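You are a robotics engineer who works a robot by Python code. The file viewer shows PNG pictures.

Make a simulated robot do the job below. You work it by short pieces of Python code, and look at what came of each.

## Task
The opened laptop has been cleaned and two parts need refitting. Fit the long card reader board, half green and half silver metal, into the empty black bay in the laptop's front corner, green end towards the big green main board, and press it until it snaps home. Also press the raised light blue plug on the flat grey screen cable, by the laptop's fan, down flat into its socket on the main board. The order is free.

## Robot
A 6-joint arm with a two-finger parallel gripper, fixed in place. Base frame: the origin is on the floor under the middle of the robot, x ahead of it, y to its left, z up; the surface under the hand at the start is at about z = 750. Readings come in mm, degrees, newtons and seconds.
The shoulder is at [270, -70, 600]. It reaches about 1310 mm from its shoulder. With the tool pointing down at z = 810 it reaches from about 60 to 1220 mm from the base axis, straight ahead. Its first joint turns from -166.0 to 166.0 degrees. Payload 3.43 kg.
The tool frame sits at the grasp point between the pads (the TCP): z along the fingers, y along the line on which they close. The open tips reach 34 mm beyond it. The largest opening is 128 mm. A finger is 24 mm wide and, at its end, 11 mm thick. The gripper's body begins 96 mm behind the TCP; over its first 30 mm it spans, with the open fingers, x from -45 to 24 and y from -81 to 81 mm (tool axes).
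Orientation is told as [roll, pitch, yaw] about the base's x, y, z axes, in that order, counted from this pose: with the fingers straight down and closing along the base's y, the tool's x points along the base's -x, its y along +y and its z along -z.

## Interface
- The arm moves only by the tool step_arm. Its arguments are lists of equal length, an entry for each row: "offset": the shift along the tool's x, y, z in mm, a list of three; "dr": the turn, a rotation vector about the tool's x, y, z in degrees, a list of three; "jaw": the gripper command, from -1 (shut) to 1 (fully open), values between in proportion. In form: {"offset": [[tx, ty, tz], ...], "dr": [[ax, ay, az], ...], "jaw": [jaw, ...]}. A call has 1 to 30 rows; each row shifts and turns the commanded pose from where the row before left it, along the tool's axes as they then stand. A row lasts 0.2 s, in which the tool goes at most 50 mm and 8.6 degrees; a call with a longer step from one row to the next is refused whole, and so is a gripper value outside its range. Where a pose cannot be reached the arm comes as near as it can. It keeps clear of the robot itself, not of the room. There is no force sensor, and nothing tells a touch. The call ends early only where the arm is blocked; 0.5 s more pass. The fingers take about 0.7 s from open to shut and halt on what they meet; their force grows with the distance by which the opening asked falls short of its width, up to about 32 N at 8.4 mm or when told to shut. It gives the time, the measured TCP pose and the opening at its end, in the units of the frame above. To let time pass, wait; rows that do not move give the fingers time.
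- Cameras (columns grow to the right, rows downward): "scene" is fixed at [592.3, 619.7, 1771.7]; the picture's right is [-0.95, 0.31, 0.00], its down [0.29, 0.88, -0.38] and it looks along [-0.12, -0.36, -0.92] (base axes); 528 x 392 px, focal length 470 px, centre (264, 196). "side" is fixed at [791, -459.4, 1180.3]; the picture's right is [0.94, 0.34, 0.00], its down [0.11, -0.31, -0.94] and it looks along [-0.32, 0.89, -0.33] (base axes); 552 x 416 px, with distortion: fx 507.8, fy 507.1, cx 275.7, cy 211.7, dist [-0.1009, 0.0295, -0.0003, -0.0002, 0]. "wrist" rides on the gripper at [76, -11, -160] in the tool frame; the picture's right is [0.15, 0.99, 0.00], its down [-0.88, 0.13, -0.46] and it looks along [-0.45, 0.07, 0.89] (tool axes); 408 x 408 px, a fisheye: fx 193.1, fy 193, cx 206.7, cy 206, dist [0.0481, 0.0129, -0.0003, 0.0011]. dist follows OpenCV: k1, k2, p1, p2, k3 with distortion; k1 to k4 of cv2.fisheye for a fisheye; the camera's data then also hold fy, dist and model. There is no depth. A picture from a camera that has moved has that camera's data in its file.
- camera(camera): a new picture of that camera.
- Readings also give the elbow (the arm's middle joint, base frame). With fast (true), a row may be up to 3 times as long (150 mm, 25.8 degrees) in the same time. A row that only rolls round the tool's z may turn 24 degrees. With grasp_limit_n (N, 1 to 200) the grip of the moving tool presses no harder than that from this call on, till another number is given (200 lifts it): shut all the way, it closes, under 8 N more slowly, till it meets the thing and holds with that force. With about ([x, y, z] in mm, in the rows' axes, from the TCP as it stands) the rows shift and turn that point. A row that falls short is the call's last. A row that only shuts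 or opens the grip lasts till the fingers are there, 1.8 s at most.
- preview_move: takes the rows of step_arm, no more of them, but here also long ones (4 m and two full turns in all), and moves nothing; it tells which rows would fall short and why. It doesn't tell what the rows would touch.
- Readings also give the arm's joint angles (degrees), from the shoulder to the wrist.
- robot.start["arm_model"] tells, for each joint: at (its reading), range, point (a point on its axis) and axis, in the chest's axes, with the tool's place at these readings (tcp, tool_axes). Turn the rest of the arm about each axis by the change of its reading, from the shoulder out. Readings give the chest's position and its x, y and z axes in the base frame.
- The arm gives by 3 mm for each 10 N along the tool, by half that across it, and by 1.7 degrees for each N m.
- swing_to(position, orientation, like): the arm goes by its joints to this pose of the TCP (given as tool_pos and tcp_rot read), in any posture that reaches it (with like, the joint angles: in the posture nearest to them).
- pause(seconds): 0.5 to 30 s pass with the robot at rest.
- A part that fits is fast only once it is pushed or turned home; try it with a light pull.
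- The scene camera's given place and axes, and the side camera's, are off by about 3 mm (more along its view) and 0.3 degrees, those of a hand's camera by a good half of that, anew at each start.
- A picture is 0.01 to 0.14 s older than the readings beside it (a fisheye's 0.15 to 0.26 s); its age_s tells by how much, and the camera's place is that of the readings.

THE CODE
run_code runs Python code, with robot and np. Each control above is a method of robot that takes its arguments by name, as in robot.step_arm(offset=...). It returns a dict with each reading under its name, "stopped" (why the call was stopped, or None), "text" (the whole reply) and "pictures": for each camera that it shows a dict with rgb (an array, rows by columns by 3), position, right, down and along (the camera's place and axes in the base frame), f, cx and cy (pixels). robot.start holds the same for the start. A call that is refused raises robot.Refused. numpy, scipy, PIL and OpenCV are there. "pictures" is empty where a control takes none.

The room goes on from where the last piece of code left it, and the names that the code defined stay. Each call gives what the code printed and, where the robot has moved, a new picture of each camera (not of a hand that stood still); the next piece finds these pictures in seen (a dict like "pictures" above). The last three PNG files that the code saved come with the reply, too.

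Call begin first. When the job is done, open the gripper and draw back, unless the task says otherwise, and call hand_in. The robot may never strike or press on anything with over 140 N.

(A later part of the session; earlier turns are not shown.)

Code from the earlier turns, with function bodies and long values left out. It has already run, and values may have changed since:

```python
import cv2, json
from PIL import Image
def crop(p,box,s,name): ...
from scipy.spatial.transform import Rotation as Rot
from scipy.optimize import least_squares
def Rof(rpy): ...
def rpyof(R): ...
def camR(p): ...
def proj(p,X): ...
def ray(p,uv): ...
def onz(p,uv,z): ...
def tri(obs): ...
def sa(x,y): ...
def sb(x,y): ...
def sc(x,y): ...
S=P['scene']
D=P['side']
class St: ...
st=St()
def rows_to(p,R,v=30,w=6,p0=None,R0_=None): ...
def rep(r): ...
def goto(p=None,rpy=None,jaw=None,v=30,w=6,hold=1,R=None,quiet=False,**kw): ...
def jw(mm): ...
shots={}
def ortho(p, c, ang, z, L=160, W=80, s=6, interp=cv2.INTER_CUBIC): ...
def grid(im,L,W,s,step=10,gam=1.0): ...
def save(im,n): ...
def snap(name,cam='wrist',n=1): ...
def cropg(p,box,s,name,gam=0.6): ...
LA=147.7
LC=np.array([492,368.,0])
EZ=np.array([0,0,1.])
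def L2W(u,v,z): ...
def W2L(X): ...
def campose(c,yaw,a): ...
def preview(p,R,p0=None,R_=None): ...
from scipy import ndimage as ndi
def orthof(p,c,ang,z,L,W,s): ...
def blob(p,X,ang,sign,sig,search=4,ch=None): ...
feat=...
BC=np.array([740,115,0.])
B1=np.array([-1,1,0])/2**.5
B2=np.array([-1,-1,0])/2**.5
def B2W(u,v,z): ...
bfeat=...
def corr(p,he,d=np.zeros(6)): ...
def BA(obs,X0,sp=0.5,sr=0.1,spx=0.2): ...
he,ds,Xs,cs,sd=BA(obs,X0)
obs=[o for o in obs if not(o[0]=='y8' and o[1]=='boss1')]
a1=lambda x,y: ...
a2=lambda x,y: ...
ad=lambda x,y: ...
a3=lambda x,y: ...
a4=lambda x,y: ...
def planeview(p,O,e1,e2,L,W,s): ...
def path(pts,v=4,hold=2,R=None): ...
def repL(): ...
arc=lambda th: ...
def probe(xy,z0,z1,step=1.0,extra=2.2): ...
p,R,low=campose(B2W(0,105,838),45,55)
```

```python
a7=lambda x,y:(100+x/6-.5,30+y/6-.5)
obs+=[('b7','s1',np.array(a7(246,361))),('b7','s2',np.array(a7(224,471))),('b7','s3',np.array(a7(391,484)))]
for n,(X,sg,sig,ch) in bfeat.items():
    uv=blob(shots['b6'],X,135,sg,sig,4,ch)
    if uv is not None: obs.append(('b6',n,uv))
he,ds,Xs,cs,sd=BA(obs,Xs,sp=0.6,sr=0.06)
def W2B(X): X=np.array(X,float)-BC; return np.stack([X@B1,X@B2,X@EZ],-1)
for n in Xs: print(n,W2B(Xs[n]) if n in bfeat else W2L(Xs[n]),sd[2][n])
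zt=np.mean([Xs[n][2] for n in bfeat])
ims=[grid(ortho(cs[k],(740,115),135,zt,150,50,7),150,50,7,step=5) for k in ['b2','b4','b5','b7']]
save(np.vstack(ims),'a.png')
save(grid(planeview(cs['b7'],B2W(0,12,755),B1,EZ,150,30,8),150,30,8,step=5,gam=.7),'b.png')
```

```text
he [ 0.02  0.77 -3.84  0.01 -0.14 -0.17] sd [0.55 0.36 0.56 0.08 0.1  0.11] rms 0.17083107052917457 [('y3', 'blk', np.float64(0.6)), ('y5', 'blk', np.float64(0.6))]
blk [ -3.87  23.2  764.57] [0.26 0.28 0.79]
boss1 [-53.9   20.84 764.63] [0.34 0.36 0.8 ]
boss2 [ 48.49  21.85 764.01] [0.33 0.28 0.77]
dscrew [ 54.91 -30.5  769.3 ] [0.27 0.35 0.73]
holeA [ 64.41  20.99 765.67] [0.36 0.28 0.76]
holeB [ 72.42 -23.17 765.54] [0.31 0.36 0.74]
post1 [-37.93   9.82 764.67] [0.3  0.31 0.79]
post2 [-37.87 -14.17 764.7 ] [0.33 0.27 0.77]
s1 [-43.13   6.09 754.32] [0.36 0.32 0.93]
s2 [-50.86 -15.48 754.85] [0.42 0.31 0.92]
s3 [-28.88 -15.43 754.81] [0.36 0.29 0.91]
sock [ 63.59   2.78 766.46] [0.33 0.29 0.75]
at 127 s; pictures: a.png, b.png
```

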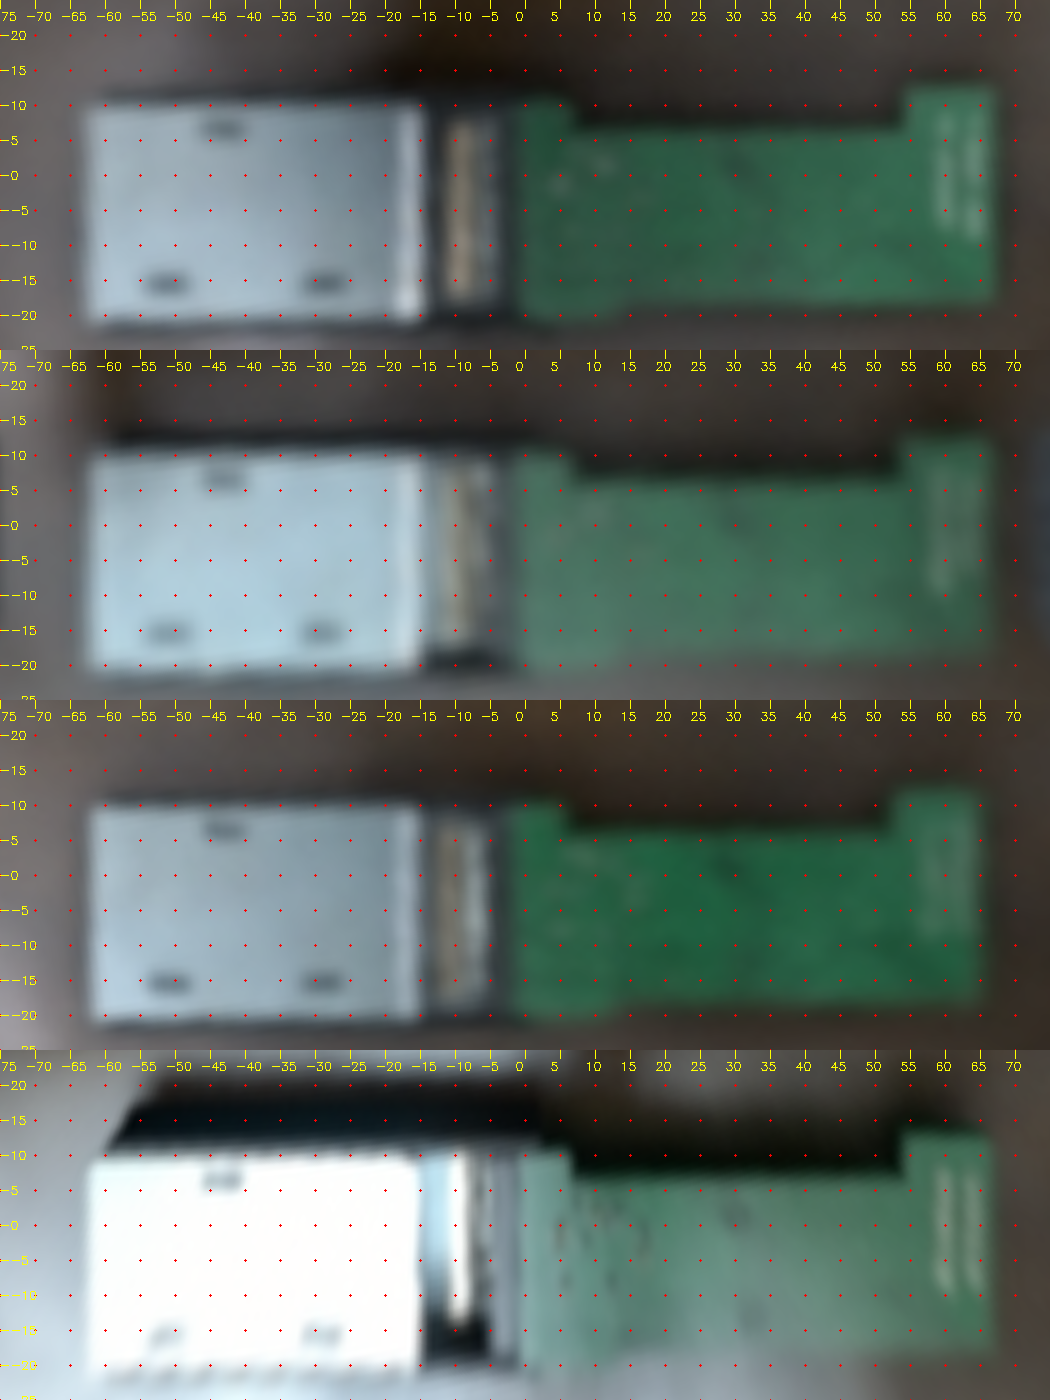

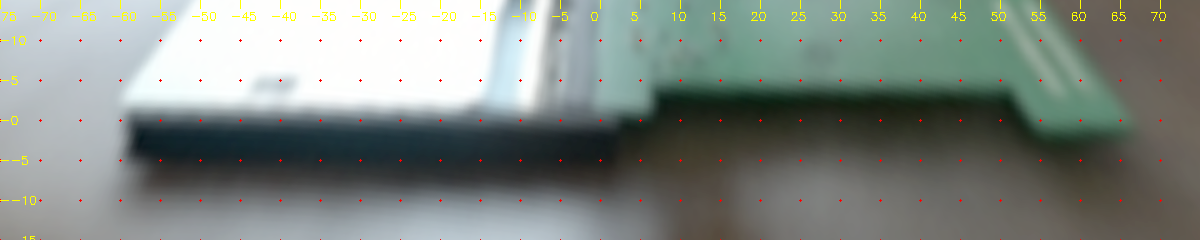

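```python
goto(B2W(-20,-5.1,870),[0,0,-44.85],w=8,jaw=jw(56))
goto(B2W(-21,-5.1,810),v=20)
def repB():
    r=st.last; print('cmd B',W2B(st.p),'meas B',W2B(r['tool_pos']),'rot',r['tcp_rot'],'w',r['gripper_width'],r['stopped'])
for z in (797,793,790):
    goto(B2W(-21,-5.1,z),v=4,hold=2,quiet=True); repB()
snap('g1',n=3); d=snap('sd',cam='side',n=3)
cropg(shots['g1'],(150,80,270,240),6,'a.png',gam=0.8); cropg(d,(340,330,450,416),9,'b.png',gam=0.7)
```

```text
t 129.8 pos [757.7, 105.3, 871.0] rot [0.0, 0.2, -45.1] w 55.8 | meas-cmd [-0.05  0.84  1.  ] stop None
t 130.9 pos [757.9, 104.8, 809.6] rot [0.1, 0.2, -44.9] w 55.8 | meas-cmd [-0.56  1.04 -0.4 ] stop None
cmd B [-21.   -5.1 797. ] meas B [-19.59  -5.02 797.7 ] rot [0.1, 0.2, -44.9] w 55.8 None
cmd B [-21.   -5.1 793. ] meas B [-19.09  -3.39 793.7 ] rot [0.1, 0.2, -44.9] w 55.8 None
cmd B [-21.   -5.1 790. ] meas B [-18.1   -4.53 791.3 ] rot [0.1, 0.2, -44.9] w 55.8 None
frame diff 5.267214933358964
frame diff 0.7977416039576366
at 134 s; pictures: scene, wrist, side, a.png, b.png
```

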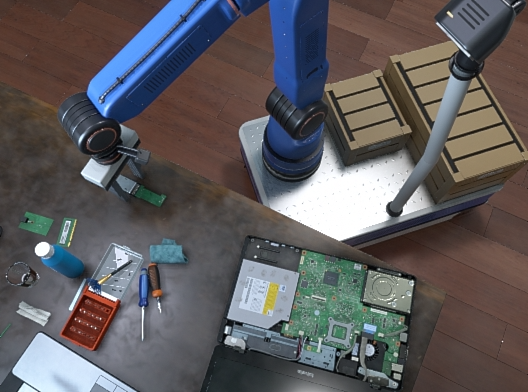

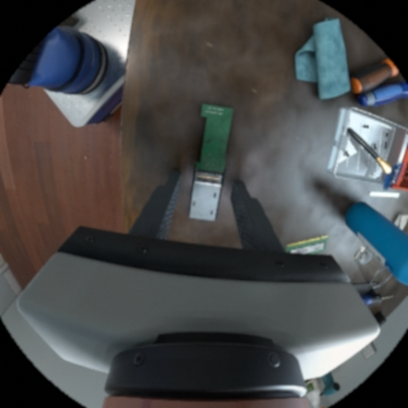

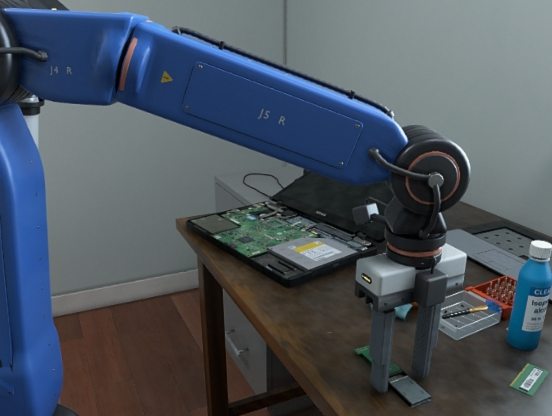

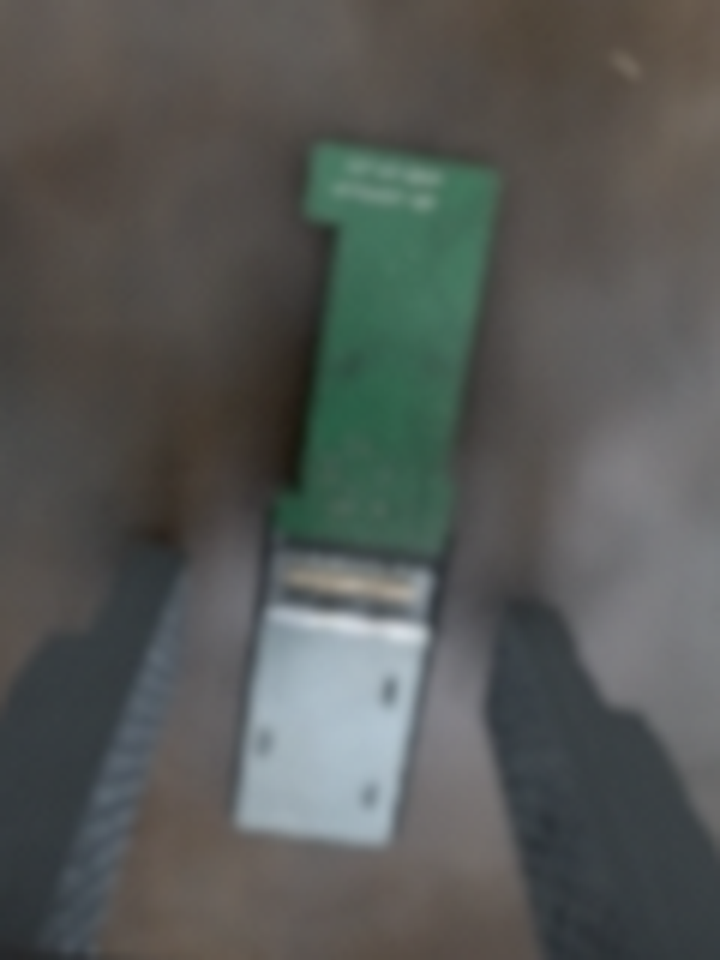

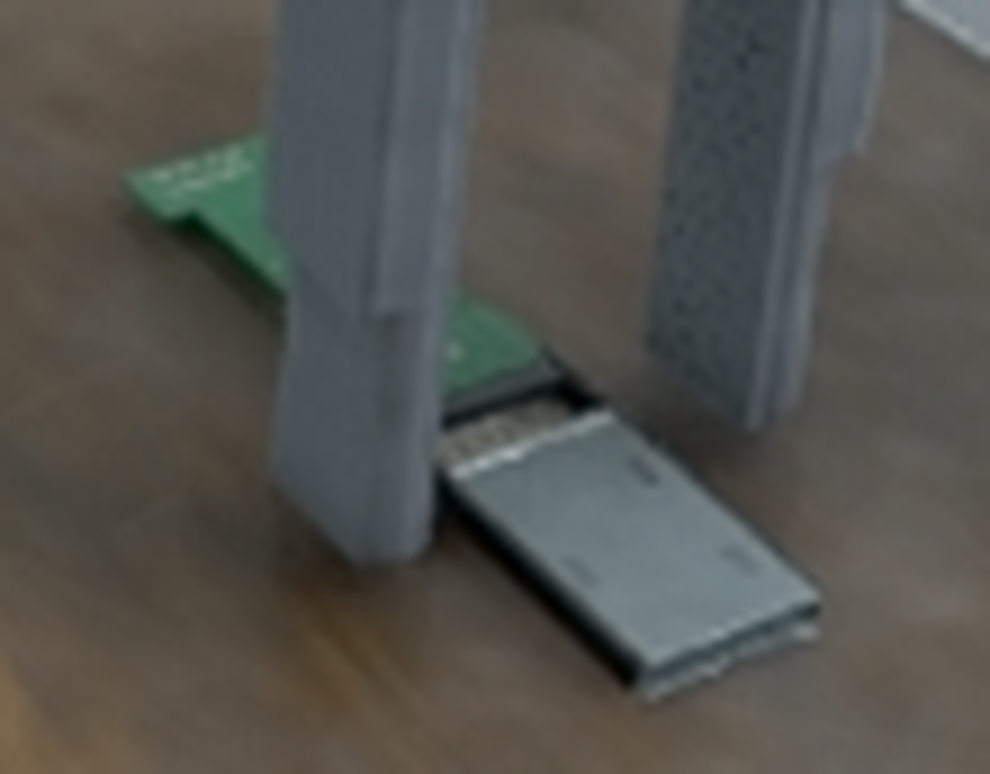

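```python
goto(B2W(-21.5,-5.6,787.5),v=2,hold=2,quiet=True,jaw=jw(44)); repB()
goto(B2W(-21.5,-5.6,786.3),v=2,hold=2,quiet=True); repB()
goto(B2W(-21.5,-5.6,785.2),v=2,hold=2,quiet=True); repB()
snap('g2',n=3)
st.jaw=-1
r=robot.step_arm(offset=[[0,0,0]]*8,dr=[[0,0,0]]*8,jaw=[-1]*8,grasp_limit_n=20); st.last=r; repB()
snap('g3',n=3); d=snap('sd',cam='side',n=3)
cropg(shots['g3'],(150,80,270,240),6,'a.png',gam=0.8); cropg(d,(340,330,450,416),9,'b.png',gam=0.7)
```

```text
cmd B [-21.5  -5.6 787.5] meas B [-20.51  -4.24 789.5 ] rot [0.0, 0.3, -44.9] w 43.7 None
cmd B [-21.5  -5.6 786.3] meas B [-20.58  -5.44 788.4 ] rot [0.0, 0.3, -44.9] w 43.7 None
cmd B [-21.5  -5.6 785.2] meas B [-19.59  -6.15 787.  ] rot [0.0, 0.3, -44.9] w 43.7 None
frame diff 6.198807750224272
cmd B [-21.5  -5.6 785.2] meas B [-19.09  -5.94 786.9 ] rot [0.1, 0.1, -44.9] w 33.0 None
frame diff 4.392285018582596
frame diff 0.8008538298959494
at 138 s; pictures: scene, wrist, side, a.png, b.png
```

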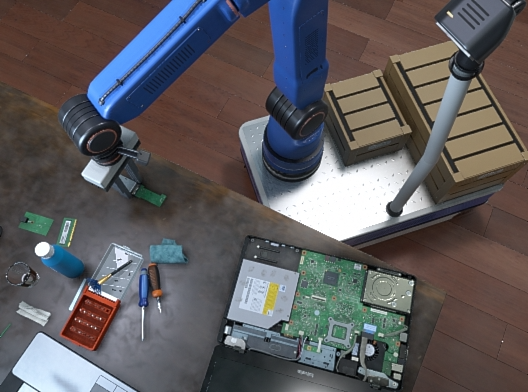

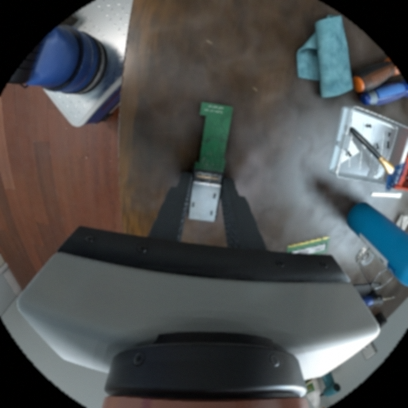

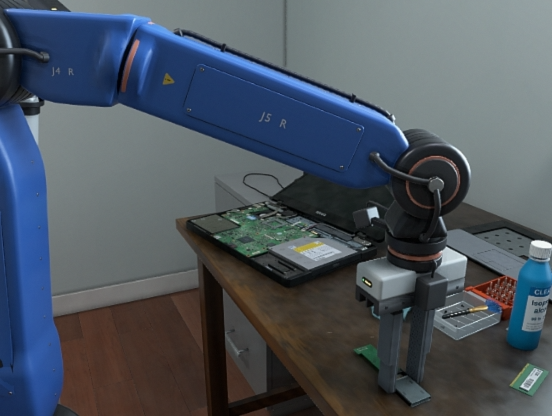

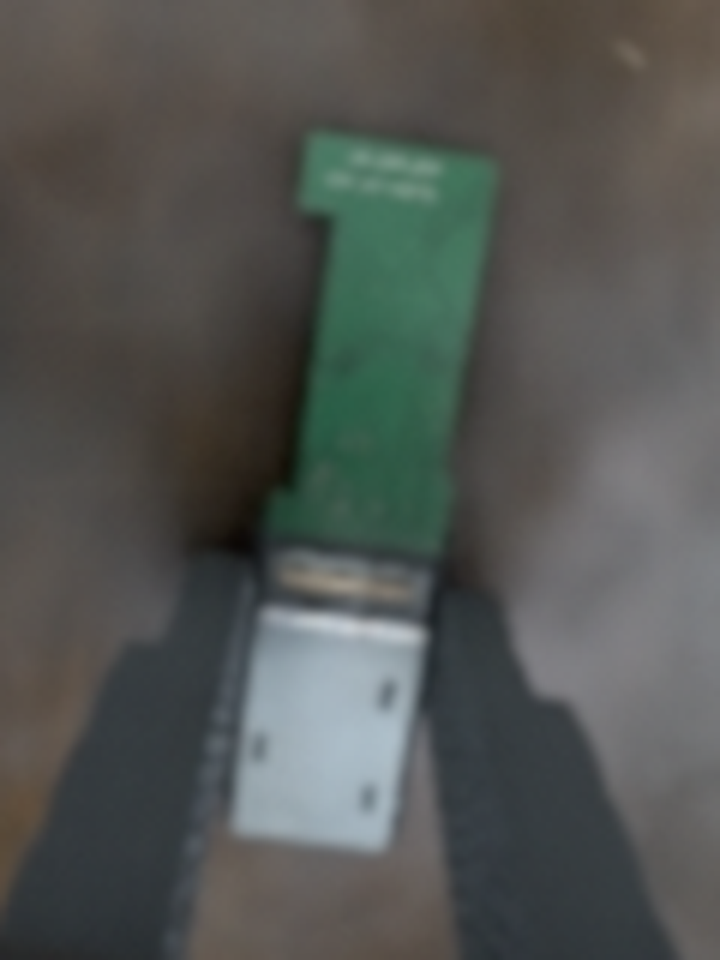

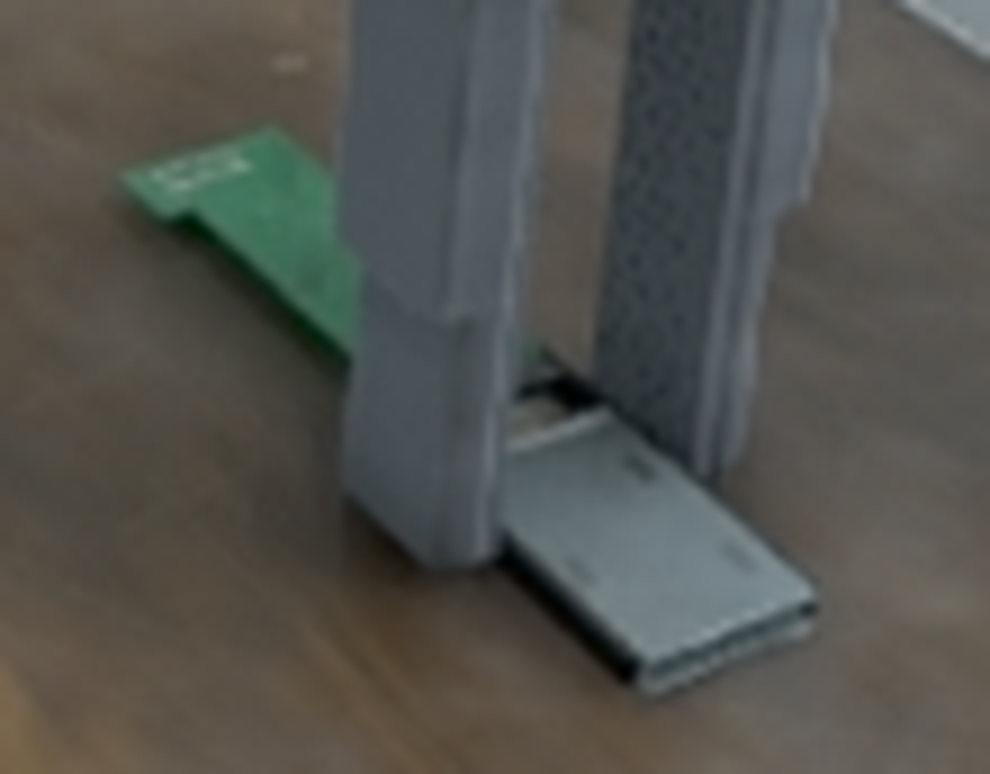

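```python
goto(B2W(-21.5,-5.6,795),v=2,hold=4,quiet=True); repB()
robot.pause(seconds=2)
snap('g4',n=3); d=snap('sd',cam='side',n=3)
def cg(p,box,s,gam=.8):
    im=Image.fromarray((255*(p['fl']/255)**gam).astype(np.uint8)).crop(box); return np.array(im.resize((im.width*s,im.height*s),Image.LANCZOS))
save(np.hstack([cg(shots[k],(170,90,250,230),7) for k in('g3','g4')]),'a.png'); cropg(d,(340,320,450,416),9,'b.png',gam=0.7)
```

```text
cmd B [-21.5  -5.6 795. ] meas B [-19.8   -5.52 795.7 ] rot [0.1, 0.1, -44.9] w 33.0 None
frame diff 2.8913238498013585
frame diff 0.7991467507432182
at 142 s; pictures: scene, wrist, side, a.png, b.png
```

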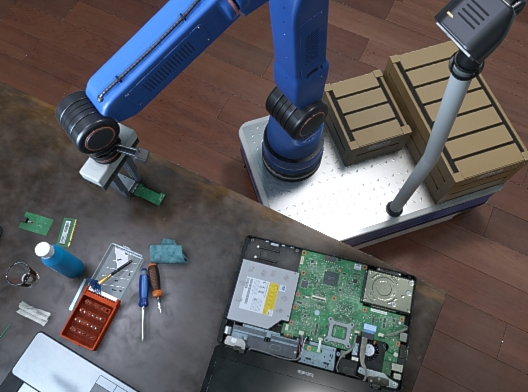

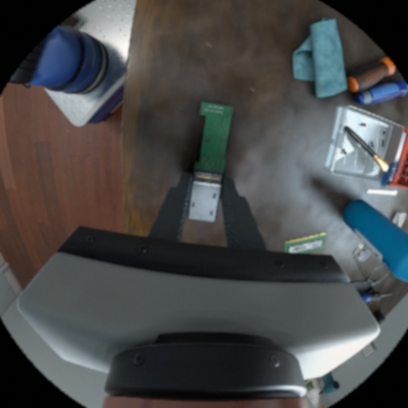

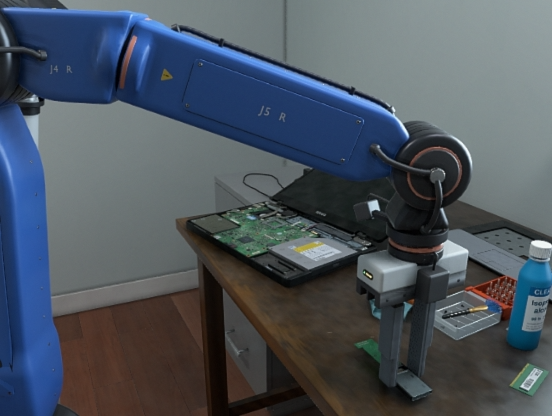

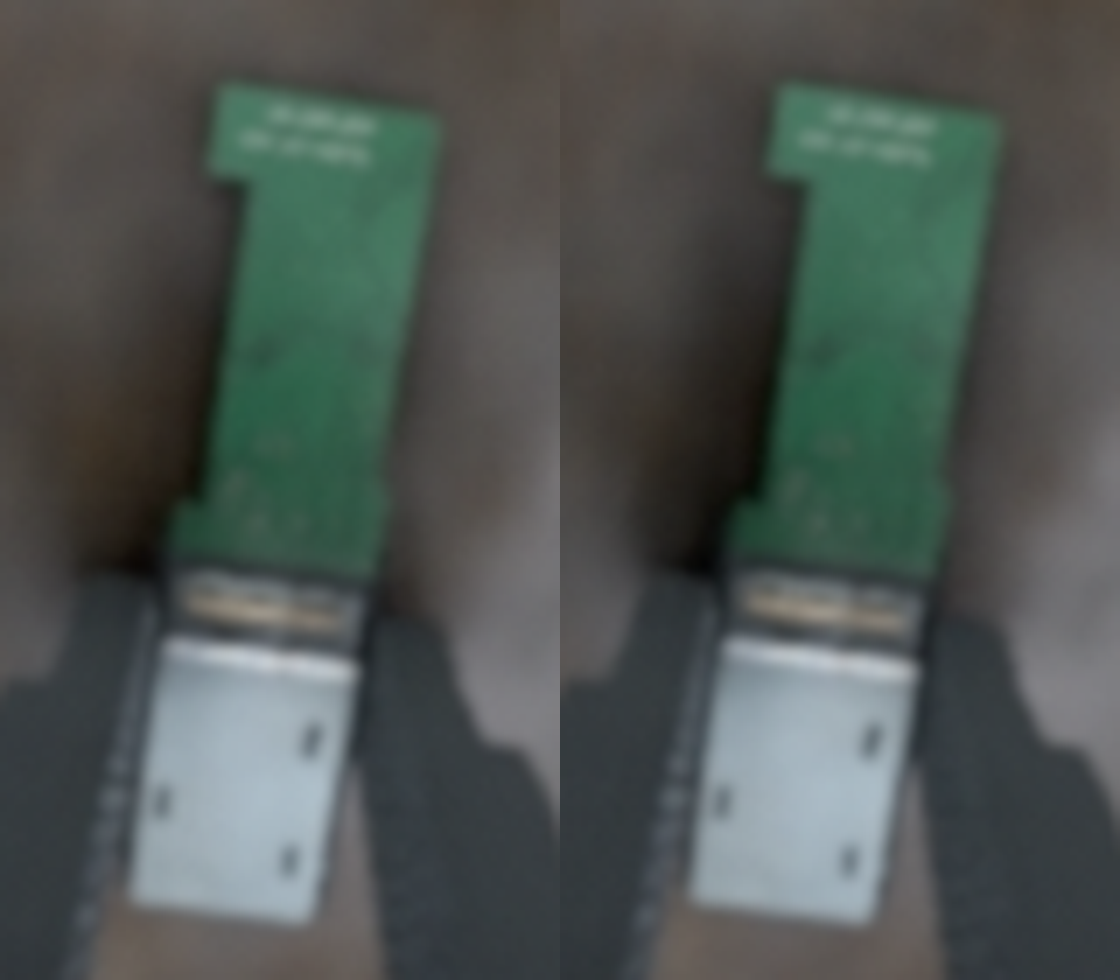

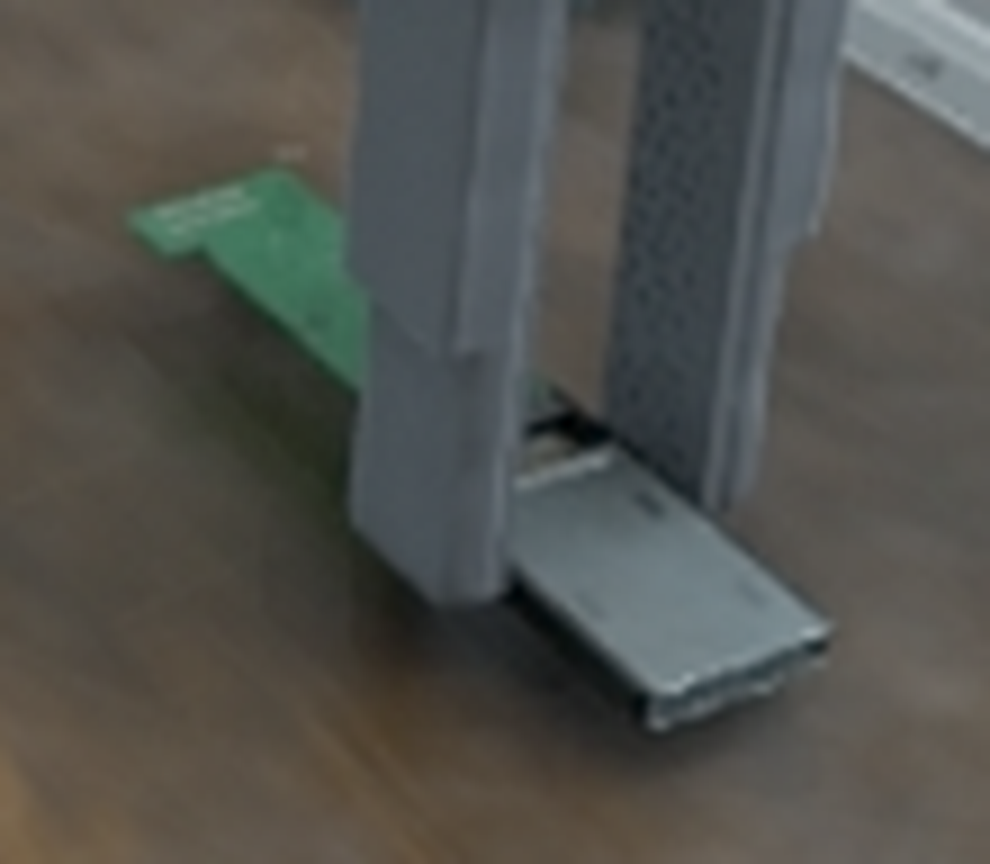

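```python
goto(B2W(-21.5,-5.6,815),v=6,quiet=True)
goto(L2W(-19,-2,830),[0,0,LA-180],v=12,w=2,hold=3); repL()
snap('h1',n=4)
def toolcam(p):
    q=corr(p,he); Rt=Rof(p['tcp_rot']); t=dict(q)
    t['position']=Rt.T@(q['position']-p['tool_pos'])
    for k in('right','down','along'): t[k]=Rt.T@q[k]
    return t
tc=toolcam(shots['h1']); print(tc['position'],toolcam(shots['g4'])['position'])
# tool x = board u, tool -y = board v
im=planeview(tc,np.array([20,0,31.6]),np.array([1.,0,0]),np.array([0,-1.,0]),150,50,8)
ims=[grid(im,150,50,8,step=5,gam=.8)]+[grid(ortho(cs[k],LC,LA,z,150,70,8),150,70,8,step=5,gam=.6) for k,z in(('y8',769.5),)]
save(np.vstack(ims),'a.png')
ims=[grid(ortho(cs[k],L2W(-50,0,0),LA,769.5,60,80,8),60,80,8,step=5,gam=.55) for k in('y2','y3','y5','y6','y7','y8')]
save(np.vstack([np.hstack(ims[:3]),np.hstack(ims[3:])]),'b.png')
```

```text
t 150.6 pos [509.0, 361.7, 831.5] rot [0.3, 0.2, -32.6] w 33.0 | meas-cmd [-0.13  2.16  1.5 ] stop None
cmd L [-19.  -2. 830.] meas L [-17.74  -3.76 831.5 ] d [ 1.26 -1.76  1.5 ] rot [0.3, 0.2, -32.6] w 33.0 None
frame diff 7.256367743175701
[  77.42  -13.   -163.54] [  77.68   -9.99 -164.02]
at 151 s; pictures: scene, wrist, side, a.png, b.png
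```

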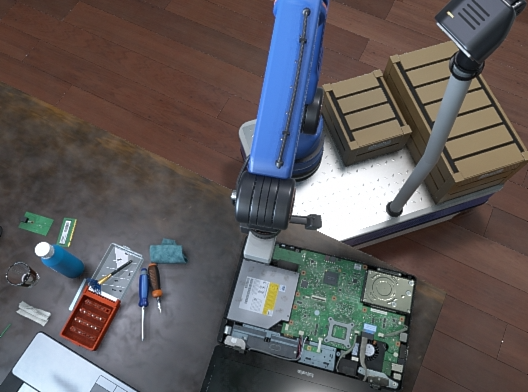

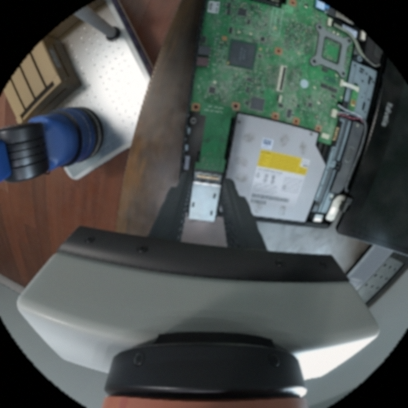

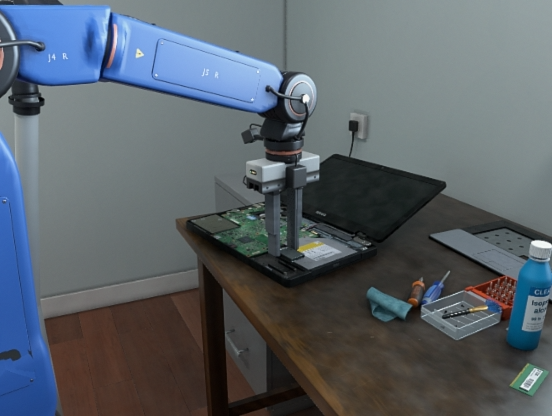

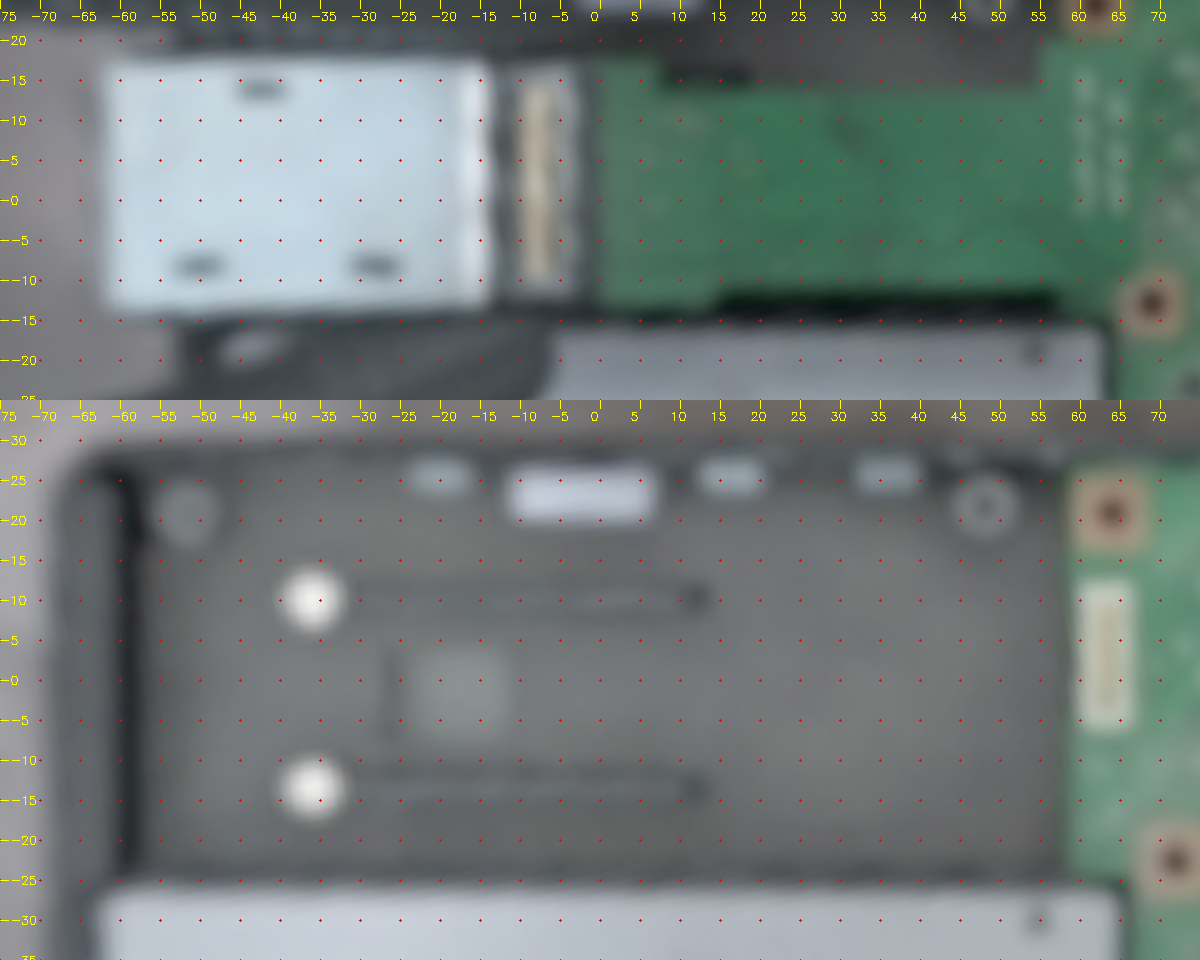

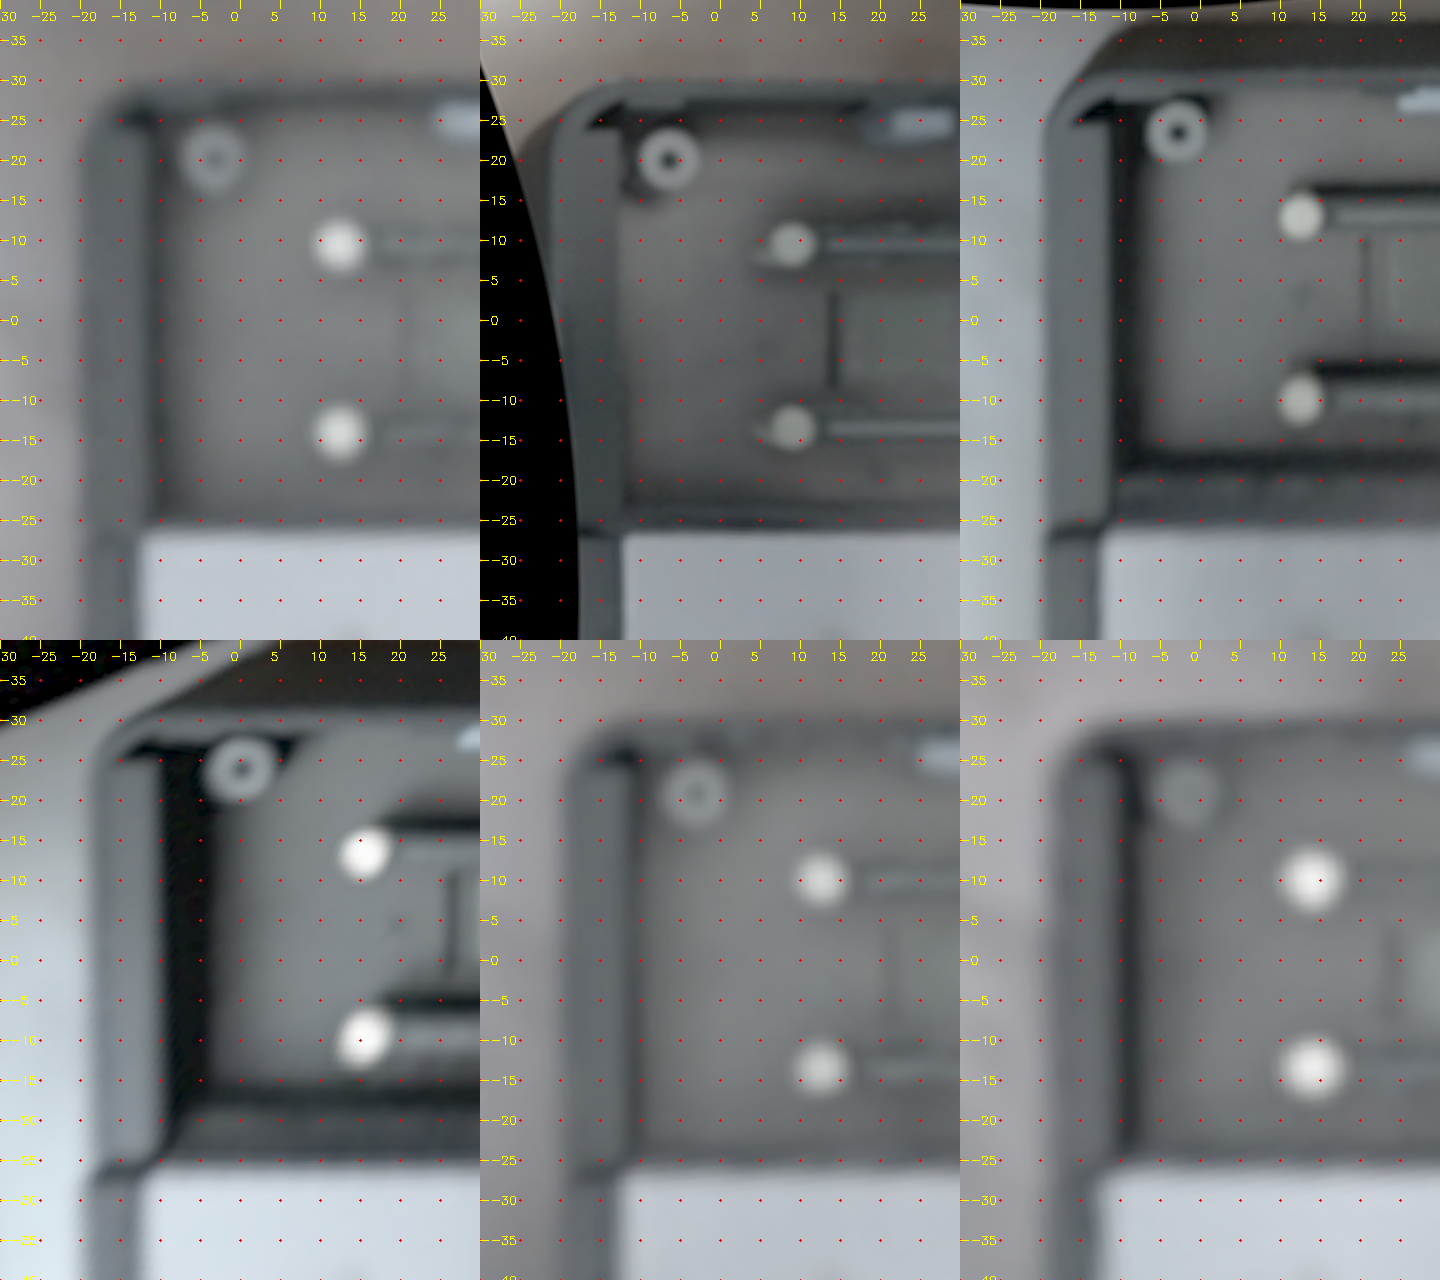

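```python
tcs=[toolcam(p) for k,p in shots.items() if p.get('model')=='fisheye']
TC=dict(tcs[0]); TC['position']=np.mean([t['position'] for t in tcs],0)
M=np.mean([camR(t) for t in tcs],0); U,_,Vt=np.linalg.svd(M); TC['right'],TC['down'],TC['along']=U@Vt
print(TC['position'],np.std([t['position'] for t in tcs],0),len(tcs))
def sample(p,X,ch):
    uv=proj(p,X.reshape(-1,3)).reshape(X.shape[:-1]+(2,)).astype(np.float32)
    return cv2.remap(p['fl'],uv[...,0],uv[...,1],cv2.INTER_CUBIC)@np.array(ch,np.float32)
def edge(p,A,B,n,ch,sign,rng=3.0,mode='edge'):
    # offset along n of the edge A-B ; sign=+1: value rises along n
    t=np.linspace(0,1,25); s=np.arange(-rng-2,rng+2.001,0.1)
    X=A[None,None]+t[:,None,None]*(B-A)[None,None]+s[None,:,None]*n[None,None]
    g=sample(p,X,ch).mean(0)
    d=sign*(ndi.gaussian_filter1d(g,5,order=1,mode='nearest') if mode=='edge' else -ndi.gaussian_filter1d(g,6,order=2,mode='nearest'))
    d[:20]=-1e9; d[-20:]=-1e9; i=np.argmax(d)
    return s[i]
GR=[-.5,1,-.5]; LU=[1/3]*3
def boardpts(p,F,e1,e2):
    # F(u,v) -> 3D point in the nominal top plane
    o={}
    ue=-62+edge(p,F(-62,-15),F(-62,5),e1,LU,1)
    va=10.3+edge(p,F(-58,10.3),F(-48,10.3),e2,LU,-1); vb=-20.6+edge(p,F(-60,-20.6),F(-54,-20.6),e2,LU,1)
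    o['cA']=(ue,va); o['cB']=(ue,vb)
    ug=66+edge(p,F(66,-14),F(66,9),e1,GR,-1); vt=12.3+edge(p,F(56,12.3),F(63,12.3),e2,GR,-1); vg=-18.3+edge(p,F(50,-18.3),F(63,-18.3),e2,GR,1)
    o['gA']=(ug,vt); o['gB']=(ug,vg)
    r1=59.3+edge(p,F(59.3,-7),F(59.3,6),e1,[1,0,0],1,2,'ridge'); r2=63.6+edge(p,F(63.6,-7),F(63.6,6),e1,[1,0,0],1,2,'ridge')
    o['con']=((r1+r2)/2,(vt+vg)/2+2.3)
    return o
ob2=list(obs)
for k in['b1','b2','b3','b4','b5','b6','b7']:
    o=boardpts(cs[k],lambda u,v:B2W(u,v,754.7),B1,B2); print(k,{n:tuple(np.round(x,1).tolist()) for n,x in o.items()})
    for n,x in o.items():
        if k=='b7' and n in('cA','cB'): continue
        ob2.append((k,n,proj(cs[k],B2W(*x,754.7))[0])); Xs[n]=B2W(*x,754.7)
he2,ds2,Xs2,cs2,sd2=BA(ob2,Xs,sp=0.6,sr=0.06,spx=0.25)
for n in ['s1','s2','s3','cA','cB','gA','gB','con']: print(n,W2B(Xs2[n]),sd2[2][n])
```

```text
[  76.17  -10.54 -163.59] [0.89 0.88 0.88] 32
b1 {'cA': (-62.6, 9.7), 'cB': (-62.6, -20.9), 'gA': (67.7, 12.7), 'gB': (67.7, -18.5), 'con': (62.3, -0.6)}
b2 {'cA': (-62.4, 9.8), 'cB': (-62.4, -20.6), 'gA': (67.4, 12.6), 'gB': (67.4, -18.5), 'con': (62.1, -0.7)}
b3 {'cA': (-62.6, 10.0), 'cB': (-62.6, -20.8), 'gA': (67.7, 12.6), 'gB': (67.7, -18.5), 'con': (62.1, -0.7)}
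b4 {'cA': (-62.1, 10.3), 'cB': (-62.1, -20.6), 'gA': (66.8, 12.5), 'gB': (66.8, -18.6), 'con': (61.6, -0.8)}
b5 {'cA': (-61.9, 9.6), 'cB': (-61.9, -20.5), 'gA': (65.5, 12.3), 'gB': (65.5, -18.2), 'con': (60.3, -0.7)}
b6 {'cA': (-62.6, 10.0), 'cB': (-62.6, -20.9), 'gA': (67.8, 12.9), 'gB': (67.8, -18.4), 'con': (61.6, -0.5)}
b7 {'cA': (-62.4, 10.0), 'cB': (-62.4, -20.5), 'gA': (67.0, 13.6), 'gB': (67.0, -18.1), 'con': (62.0, 0.0)}
he [ 0.17  0.79 -3.91  0.01 -0.16 -0.19] sd [0.55 0.36 0.54 0.08 0.11 0.11] rms 0.18206841326983647 []
s1 [-43.16   6.1  753.93] [0.36 0.32 0.91]
s2 [-50.93 -15.56 754.39] [0.42 0.32 0.91]
s3 [-28.87 -15.49 754.38] [0.36 0.29 0.91]
cA [-62.38   9.88 754.35] [0.42 0.38 1.1 ]
cB [-62.2  -20.66 754.89] [0.5  0.34 1.09]
gA [ 67.62  12.57 753.28] [0.33 0.37 0.92]
gB [ 67.46 -18.64 753.73] [0.31 0.42 0.91]
con [ 62.14  -0.68 753.66] [0.31 0.38 0.91]
at 151 s; pictures: none, as the robot has not moved
```

```python
he,ds,Xs,cs,sd,obs=he2,ds2,Xs2,cs2,sd2,ob2
for n in feat: print(n,W2L(Xs[n]))
save(grid(ortho(cs['y8'],L2W(60,-45,0),LA,765.5,240,170,5),240,170,5,gam=.7),'a.png')
```

```text
post1 [-37.99   9.83 764.54]
post2 [-37.93 -14.18 764.57]
holeA [ 64.45  21.04 765.53]
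holeB [ 72.47 -23.16 765.41]
boss1 [-53.98  20.86 764.5 ]
boss2 [ 48.51  21.9  763.87]
sock [ 63.64   2.8  766.32]
dscrew [ 54.95 -30.5  769.17]
blk [ -3.9   23.22 764.41]
at 151 s; pictures: a.png
```

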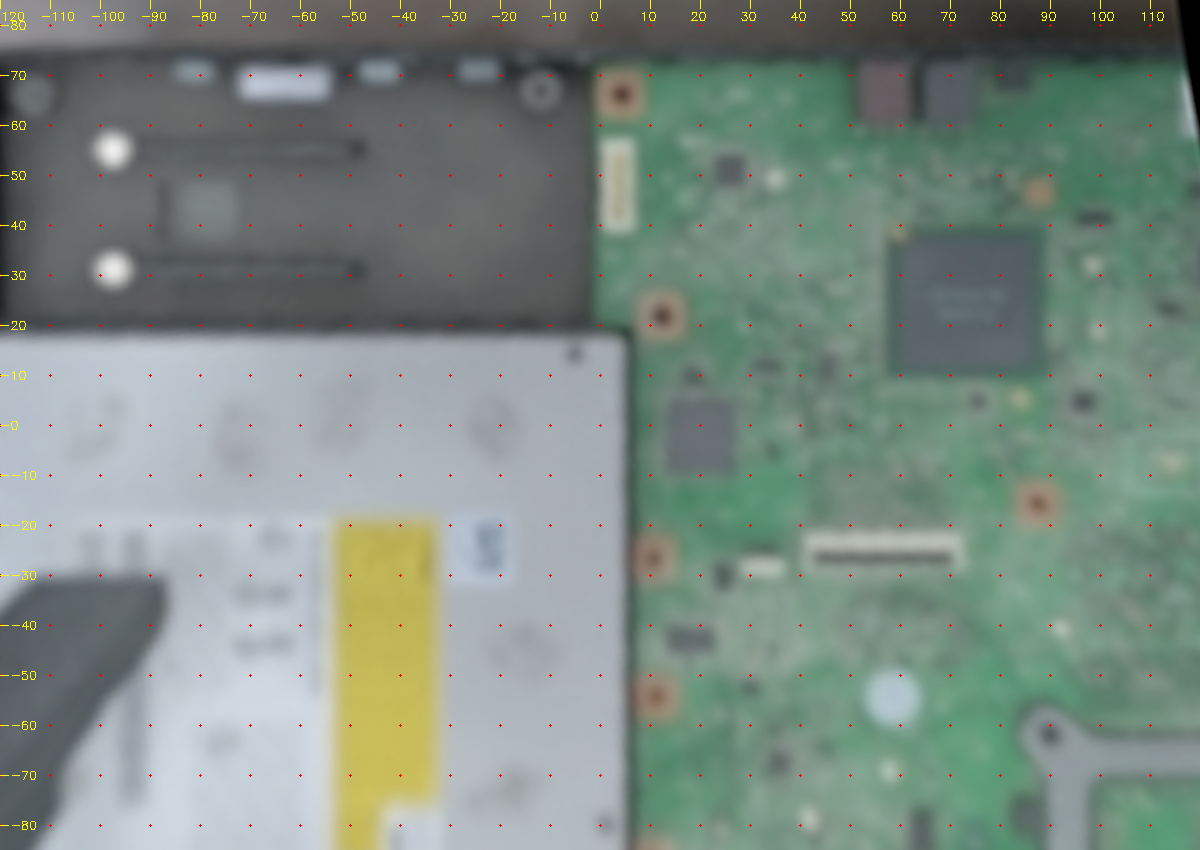

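```python
RG=[1,-1,0]
feat2={'chip':(L2W(86,6,765.5),-1,2,None),'padC':(L2W(70.8,-71.8,765),1,3,RG),'padD':(L2W(71.3,-99.3,765),1,3,RG),'padE':(L2W(147.6,-60.8,765),1,3,RG),'disc':(L2W(118.5,-99.6,765),1,4,[0,0,1]),
 'xh':(L2W(150,-107,766),-1,1.1,None),'org':(L2W(148,1.4,765),1,2,RG),'lab':(L2W(37.5,-69.5,769.3),-1,3,[1,0,-.5])}
ob3=list(obs)
for k in ['y0','y1','y2','y4','y5','y6','y7','y8']:
    for n,(X,sg,sig,ch) in feat2.items():
        uv0=proj(cs[k],X)[0]
        if uv0[1]>160 and not(160<uv0[0]<255 and uv0[1]<232): continue
        uv=blob(cs[k],X,LA,sg,sig,2.5,ch)
        if uv is not None: ob3.append((k,n,uv)); Xs[n]=X
he,ds,Xs,cs,sd=BA(ob3,Xs,sp=0.8,sr=0.06,spx=0.25)
allf={**feat,**feat2}
for n in allf: print(n,W2L(Xs[n]),sum(o[1]==n for o in ob3))
tcs=[toolcam(p) for k,p in shots.items() if p.get('model')=='fisheye']
TC=dict(tcs[0]); TC['position']=np.mean([t['position'] for t in tcs],0)
M=np.mean([camR(t) for t in tcs],0); U,_,Vt=np.linalg.svd(M); TC['right'],TC['down'],TC['along']=U@Vt
def camat(p,T,R):
    q=dict(p); q['position']=T+R@TC['position']
    for k in('right','down','along'): q[k]=R@TC[k]
    return q
def locate(p,names,verbose=True):
    T0=p['tool_pos'].astype(float); Rr=Rof(p['tcp_rot']); T=T0; R=Rr
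    for it in range(2):
        q=camat(p,T,R); o=[]
        for n in names:
            X,sg,sig,ch=allf[n]; uv=blob(q,Xs[n],LA,sg,sig,2.8,ch)
            if uv is not None: o.append((n,uv))
        def res(x):
            q=camat(p,T0+x[:3],Rot.from_rotvec(np.radians(x[3:])).as_matrix()@Rr)
            r=np.concatenate([(proj(q,Xs[n])[0]-uv)/0.2 for n,uv in o]); r=np.sign(r)*np.sqrt(8*(np.sqrt(1+r*r/4)-1))
            return np.r_[r,x[:3]/0.8,x[3:]/0.1]
        x=least_squares(res,np.zeros(6)).x; T=T0+x[:3]; R=Rot.from_rotvec(np.radians(x[3:])).as_matrix()@Rr
    q=camat(p,T,R)
    if verbose: print('loc',x,{n:round(float(np.linalg.norm(proj(q,Xs[n])[0]-uv)),1) for n,uv in o})
    return T,R,q
BM={n:W2B(Xs[n]) for n in ['s1','s2','s3','cA','cB','gA','gB','con']}; print(BM)
# in-hand pose from g4 (desk background)
def inhand(p,ends=True):
    q=camat(p,np.zeros(3),np.eye(3)); ex=np.array([1.,0,0]); ey=np.array([0,-1.,0])
    F=lambda u,v:np.array([u+19.8,-(v+5.4),32.4])
    o={n:proj(q,F(*x))[0] for n,x in boardpts(q,F,ex,ey).items()}
    if not ends:
        for n in('gA','gB'): o.pop(n)
    for n,(X,sg,sig,ch) in bfeat.items():
        qq=camat(p,np.zeros(3),np.diag([1.,-1,-1])); o[n]=blob(qq,np.array([BM[n][0]+19.8,BM[n][1]+5.4,-32.4]),0,sg,sig,3,ch)
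    def place(x,Xb): return np.diag([1.,-1,-1])@(Rot.from_rotvec(np.radians(x[3:])).as_matrix()@(np.array(Xb)-[-19.8,-5.4,754.4])+[0,0,-32.4]+x[:3])
    def res(x): return np.r_[np.concatenate([(proj(q,place(x,BM[n]))[0]-uv)/0.2 for n,uv in o.items()]),x[2]/1.0,x[3:5]/0.4]
    s=least_squares(res,np.zeros(6)); print('inhand',s.x,'res',np.abs(s.fun).max()*.2)
    return lambda Xb:place(s.x,Xb)
pl=inhand(shots['g4']); inhand(shots['g3'])
LM=['holeB','dscrew','chip','padC','padD','padE','disc','xh','org','lab','holeA']
def where(p):
    T,R,q=locate(p,LM)
    f=lambda b:W2L(T+R@pl(b))
    con=f(BM['con']); mid=f([-40,-5.3,750.1]); end=f([-62.3,-5.3,750.1])
    print('TCP',W2L(T),'con',con,'err',(con-W2L(Xs['sock']))[:2],'centreline at posts',mid,'err',mid[1]+2.17,'end',end)
    return T,R,q
goto(L2W(-19.5,-1,812),[-0.2,-0.1,LA-180+0.2],v=4,hold=3,quiet=True); repL()
snap('h2',n=4); T,R,q=where(shots['h2'])
save(grid(ortho(q,LC,LA,766,160,80,7),160,80,7,gam=.7),'a.png')
```

```text
he [ 0.57  0.97 -3.58  0.05 -0.25 -0.06] sd [0.52 0.38 0.65 0.07 0.08 0.1 ] rms 0.180070552979564 [('y3', 'blk', np.float64(0.6)), ('y5', 'blk', np.float64(0.6))]
post1 [-37.87   9.92 764.33] 8
post2 [-37.87 -14.06 764.38] 8
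holeA [ 64.45  20.9  765.39] 8
holeB [ 72.41 -23.27 765.29] 8
boss1 [-53.79  20.95 764.26] 5
boss2 [ 48.47  21.82 763.74] 4
sock [ 63.6    2.71 766.17] 9
dscrew [ 54.84 -30.54 769.01] 8
blk [ -3.79  23.23 764.24] 8
chip [ 86.67   5.65 764.76] 8
padC [ 70.88 -71.16 765.12] 4
padD [ 71.19 -99.61 765.04] 5
padE [147.97 -61.36 764.37] 5
disc [118.88 -99.99 764.55] 3
xh [ 149.21 -106.59  766.7 ] 2
org [148.64   1.23 764.27] 5
lab [ 36.56 -68.27 768.77] 6
{'s1': array([-43.2 ,   6.17, 753.51]), 's2': array([-51.02, -15.5 , 753.98]), 's3': array([-28.94, -15.47, 754.  ]), 'cA': array([-62.44,  10.  , 753.96]), 'cB': array([-62.33, -20.58, 754.47]), 'gA': array([ 67.64,  12.43, 753.01]), 'gB': array([ 67.42, -18.77, 753.53]), 'con': array([ 62.13,  -0.81, 753.41])}
inhand [-0.17 -0.23  0.36  0.09  0.08  0.11] res 0.17139818681584984
inhand [-0.11 -0.25  0.35  0.12  0.13  0.06] res 0.2021802655577858
cmd L [-19.5  -1.  812. ] meas L [-17.06   0.22 812.9 ] d [2.44 1.22 0.9 ] rot [-0.3, 0.1, -32.0] w 33.0 None
frame diff 12.955479863514032
loc [ 1.42  0.88  0.85  0.    0.01 -0.06] {'holeB': 0.0, 'dscrew': 0.4, 'chip': 0.4, 'padC': 0.4, 'padD': 0.2, 'padE': 0.0, 'disc': 0.0, 'xh': 0.1, 'org': 0.0, 'lab': 0.5, 'holeA': 0.1}
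TCP [-17.79  -1.28 813.75] con [ 64.01   3.76 780.8 ] err [0.41 1.05] centreline at posts [-38.09  -1.33 777.4 ] err 0.8394242091911881 end [-60.39  -1.47 777.39]
at 153 s; pictures: scene, wrist, side, a.png
```

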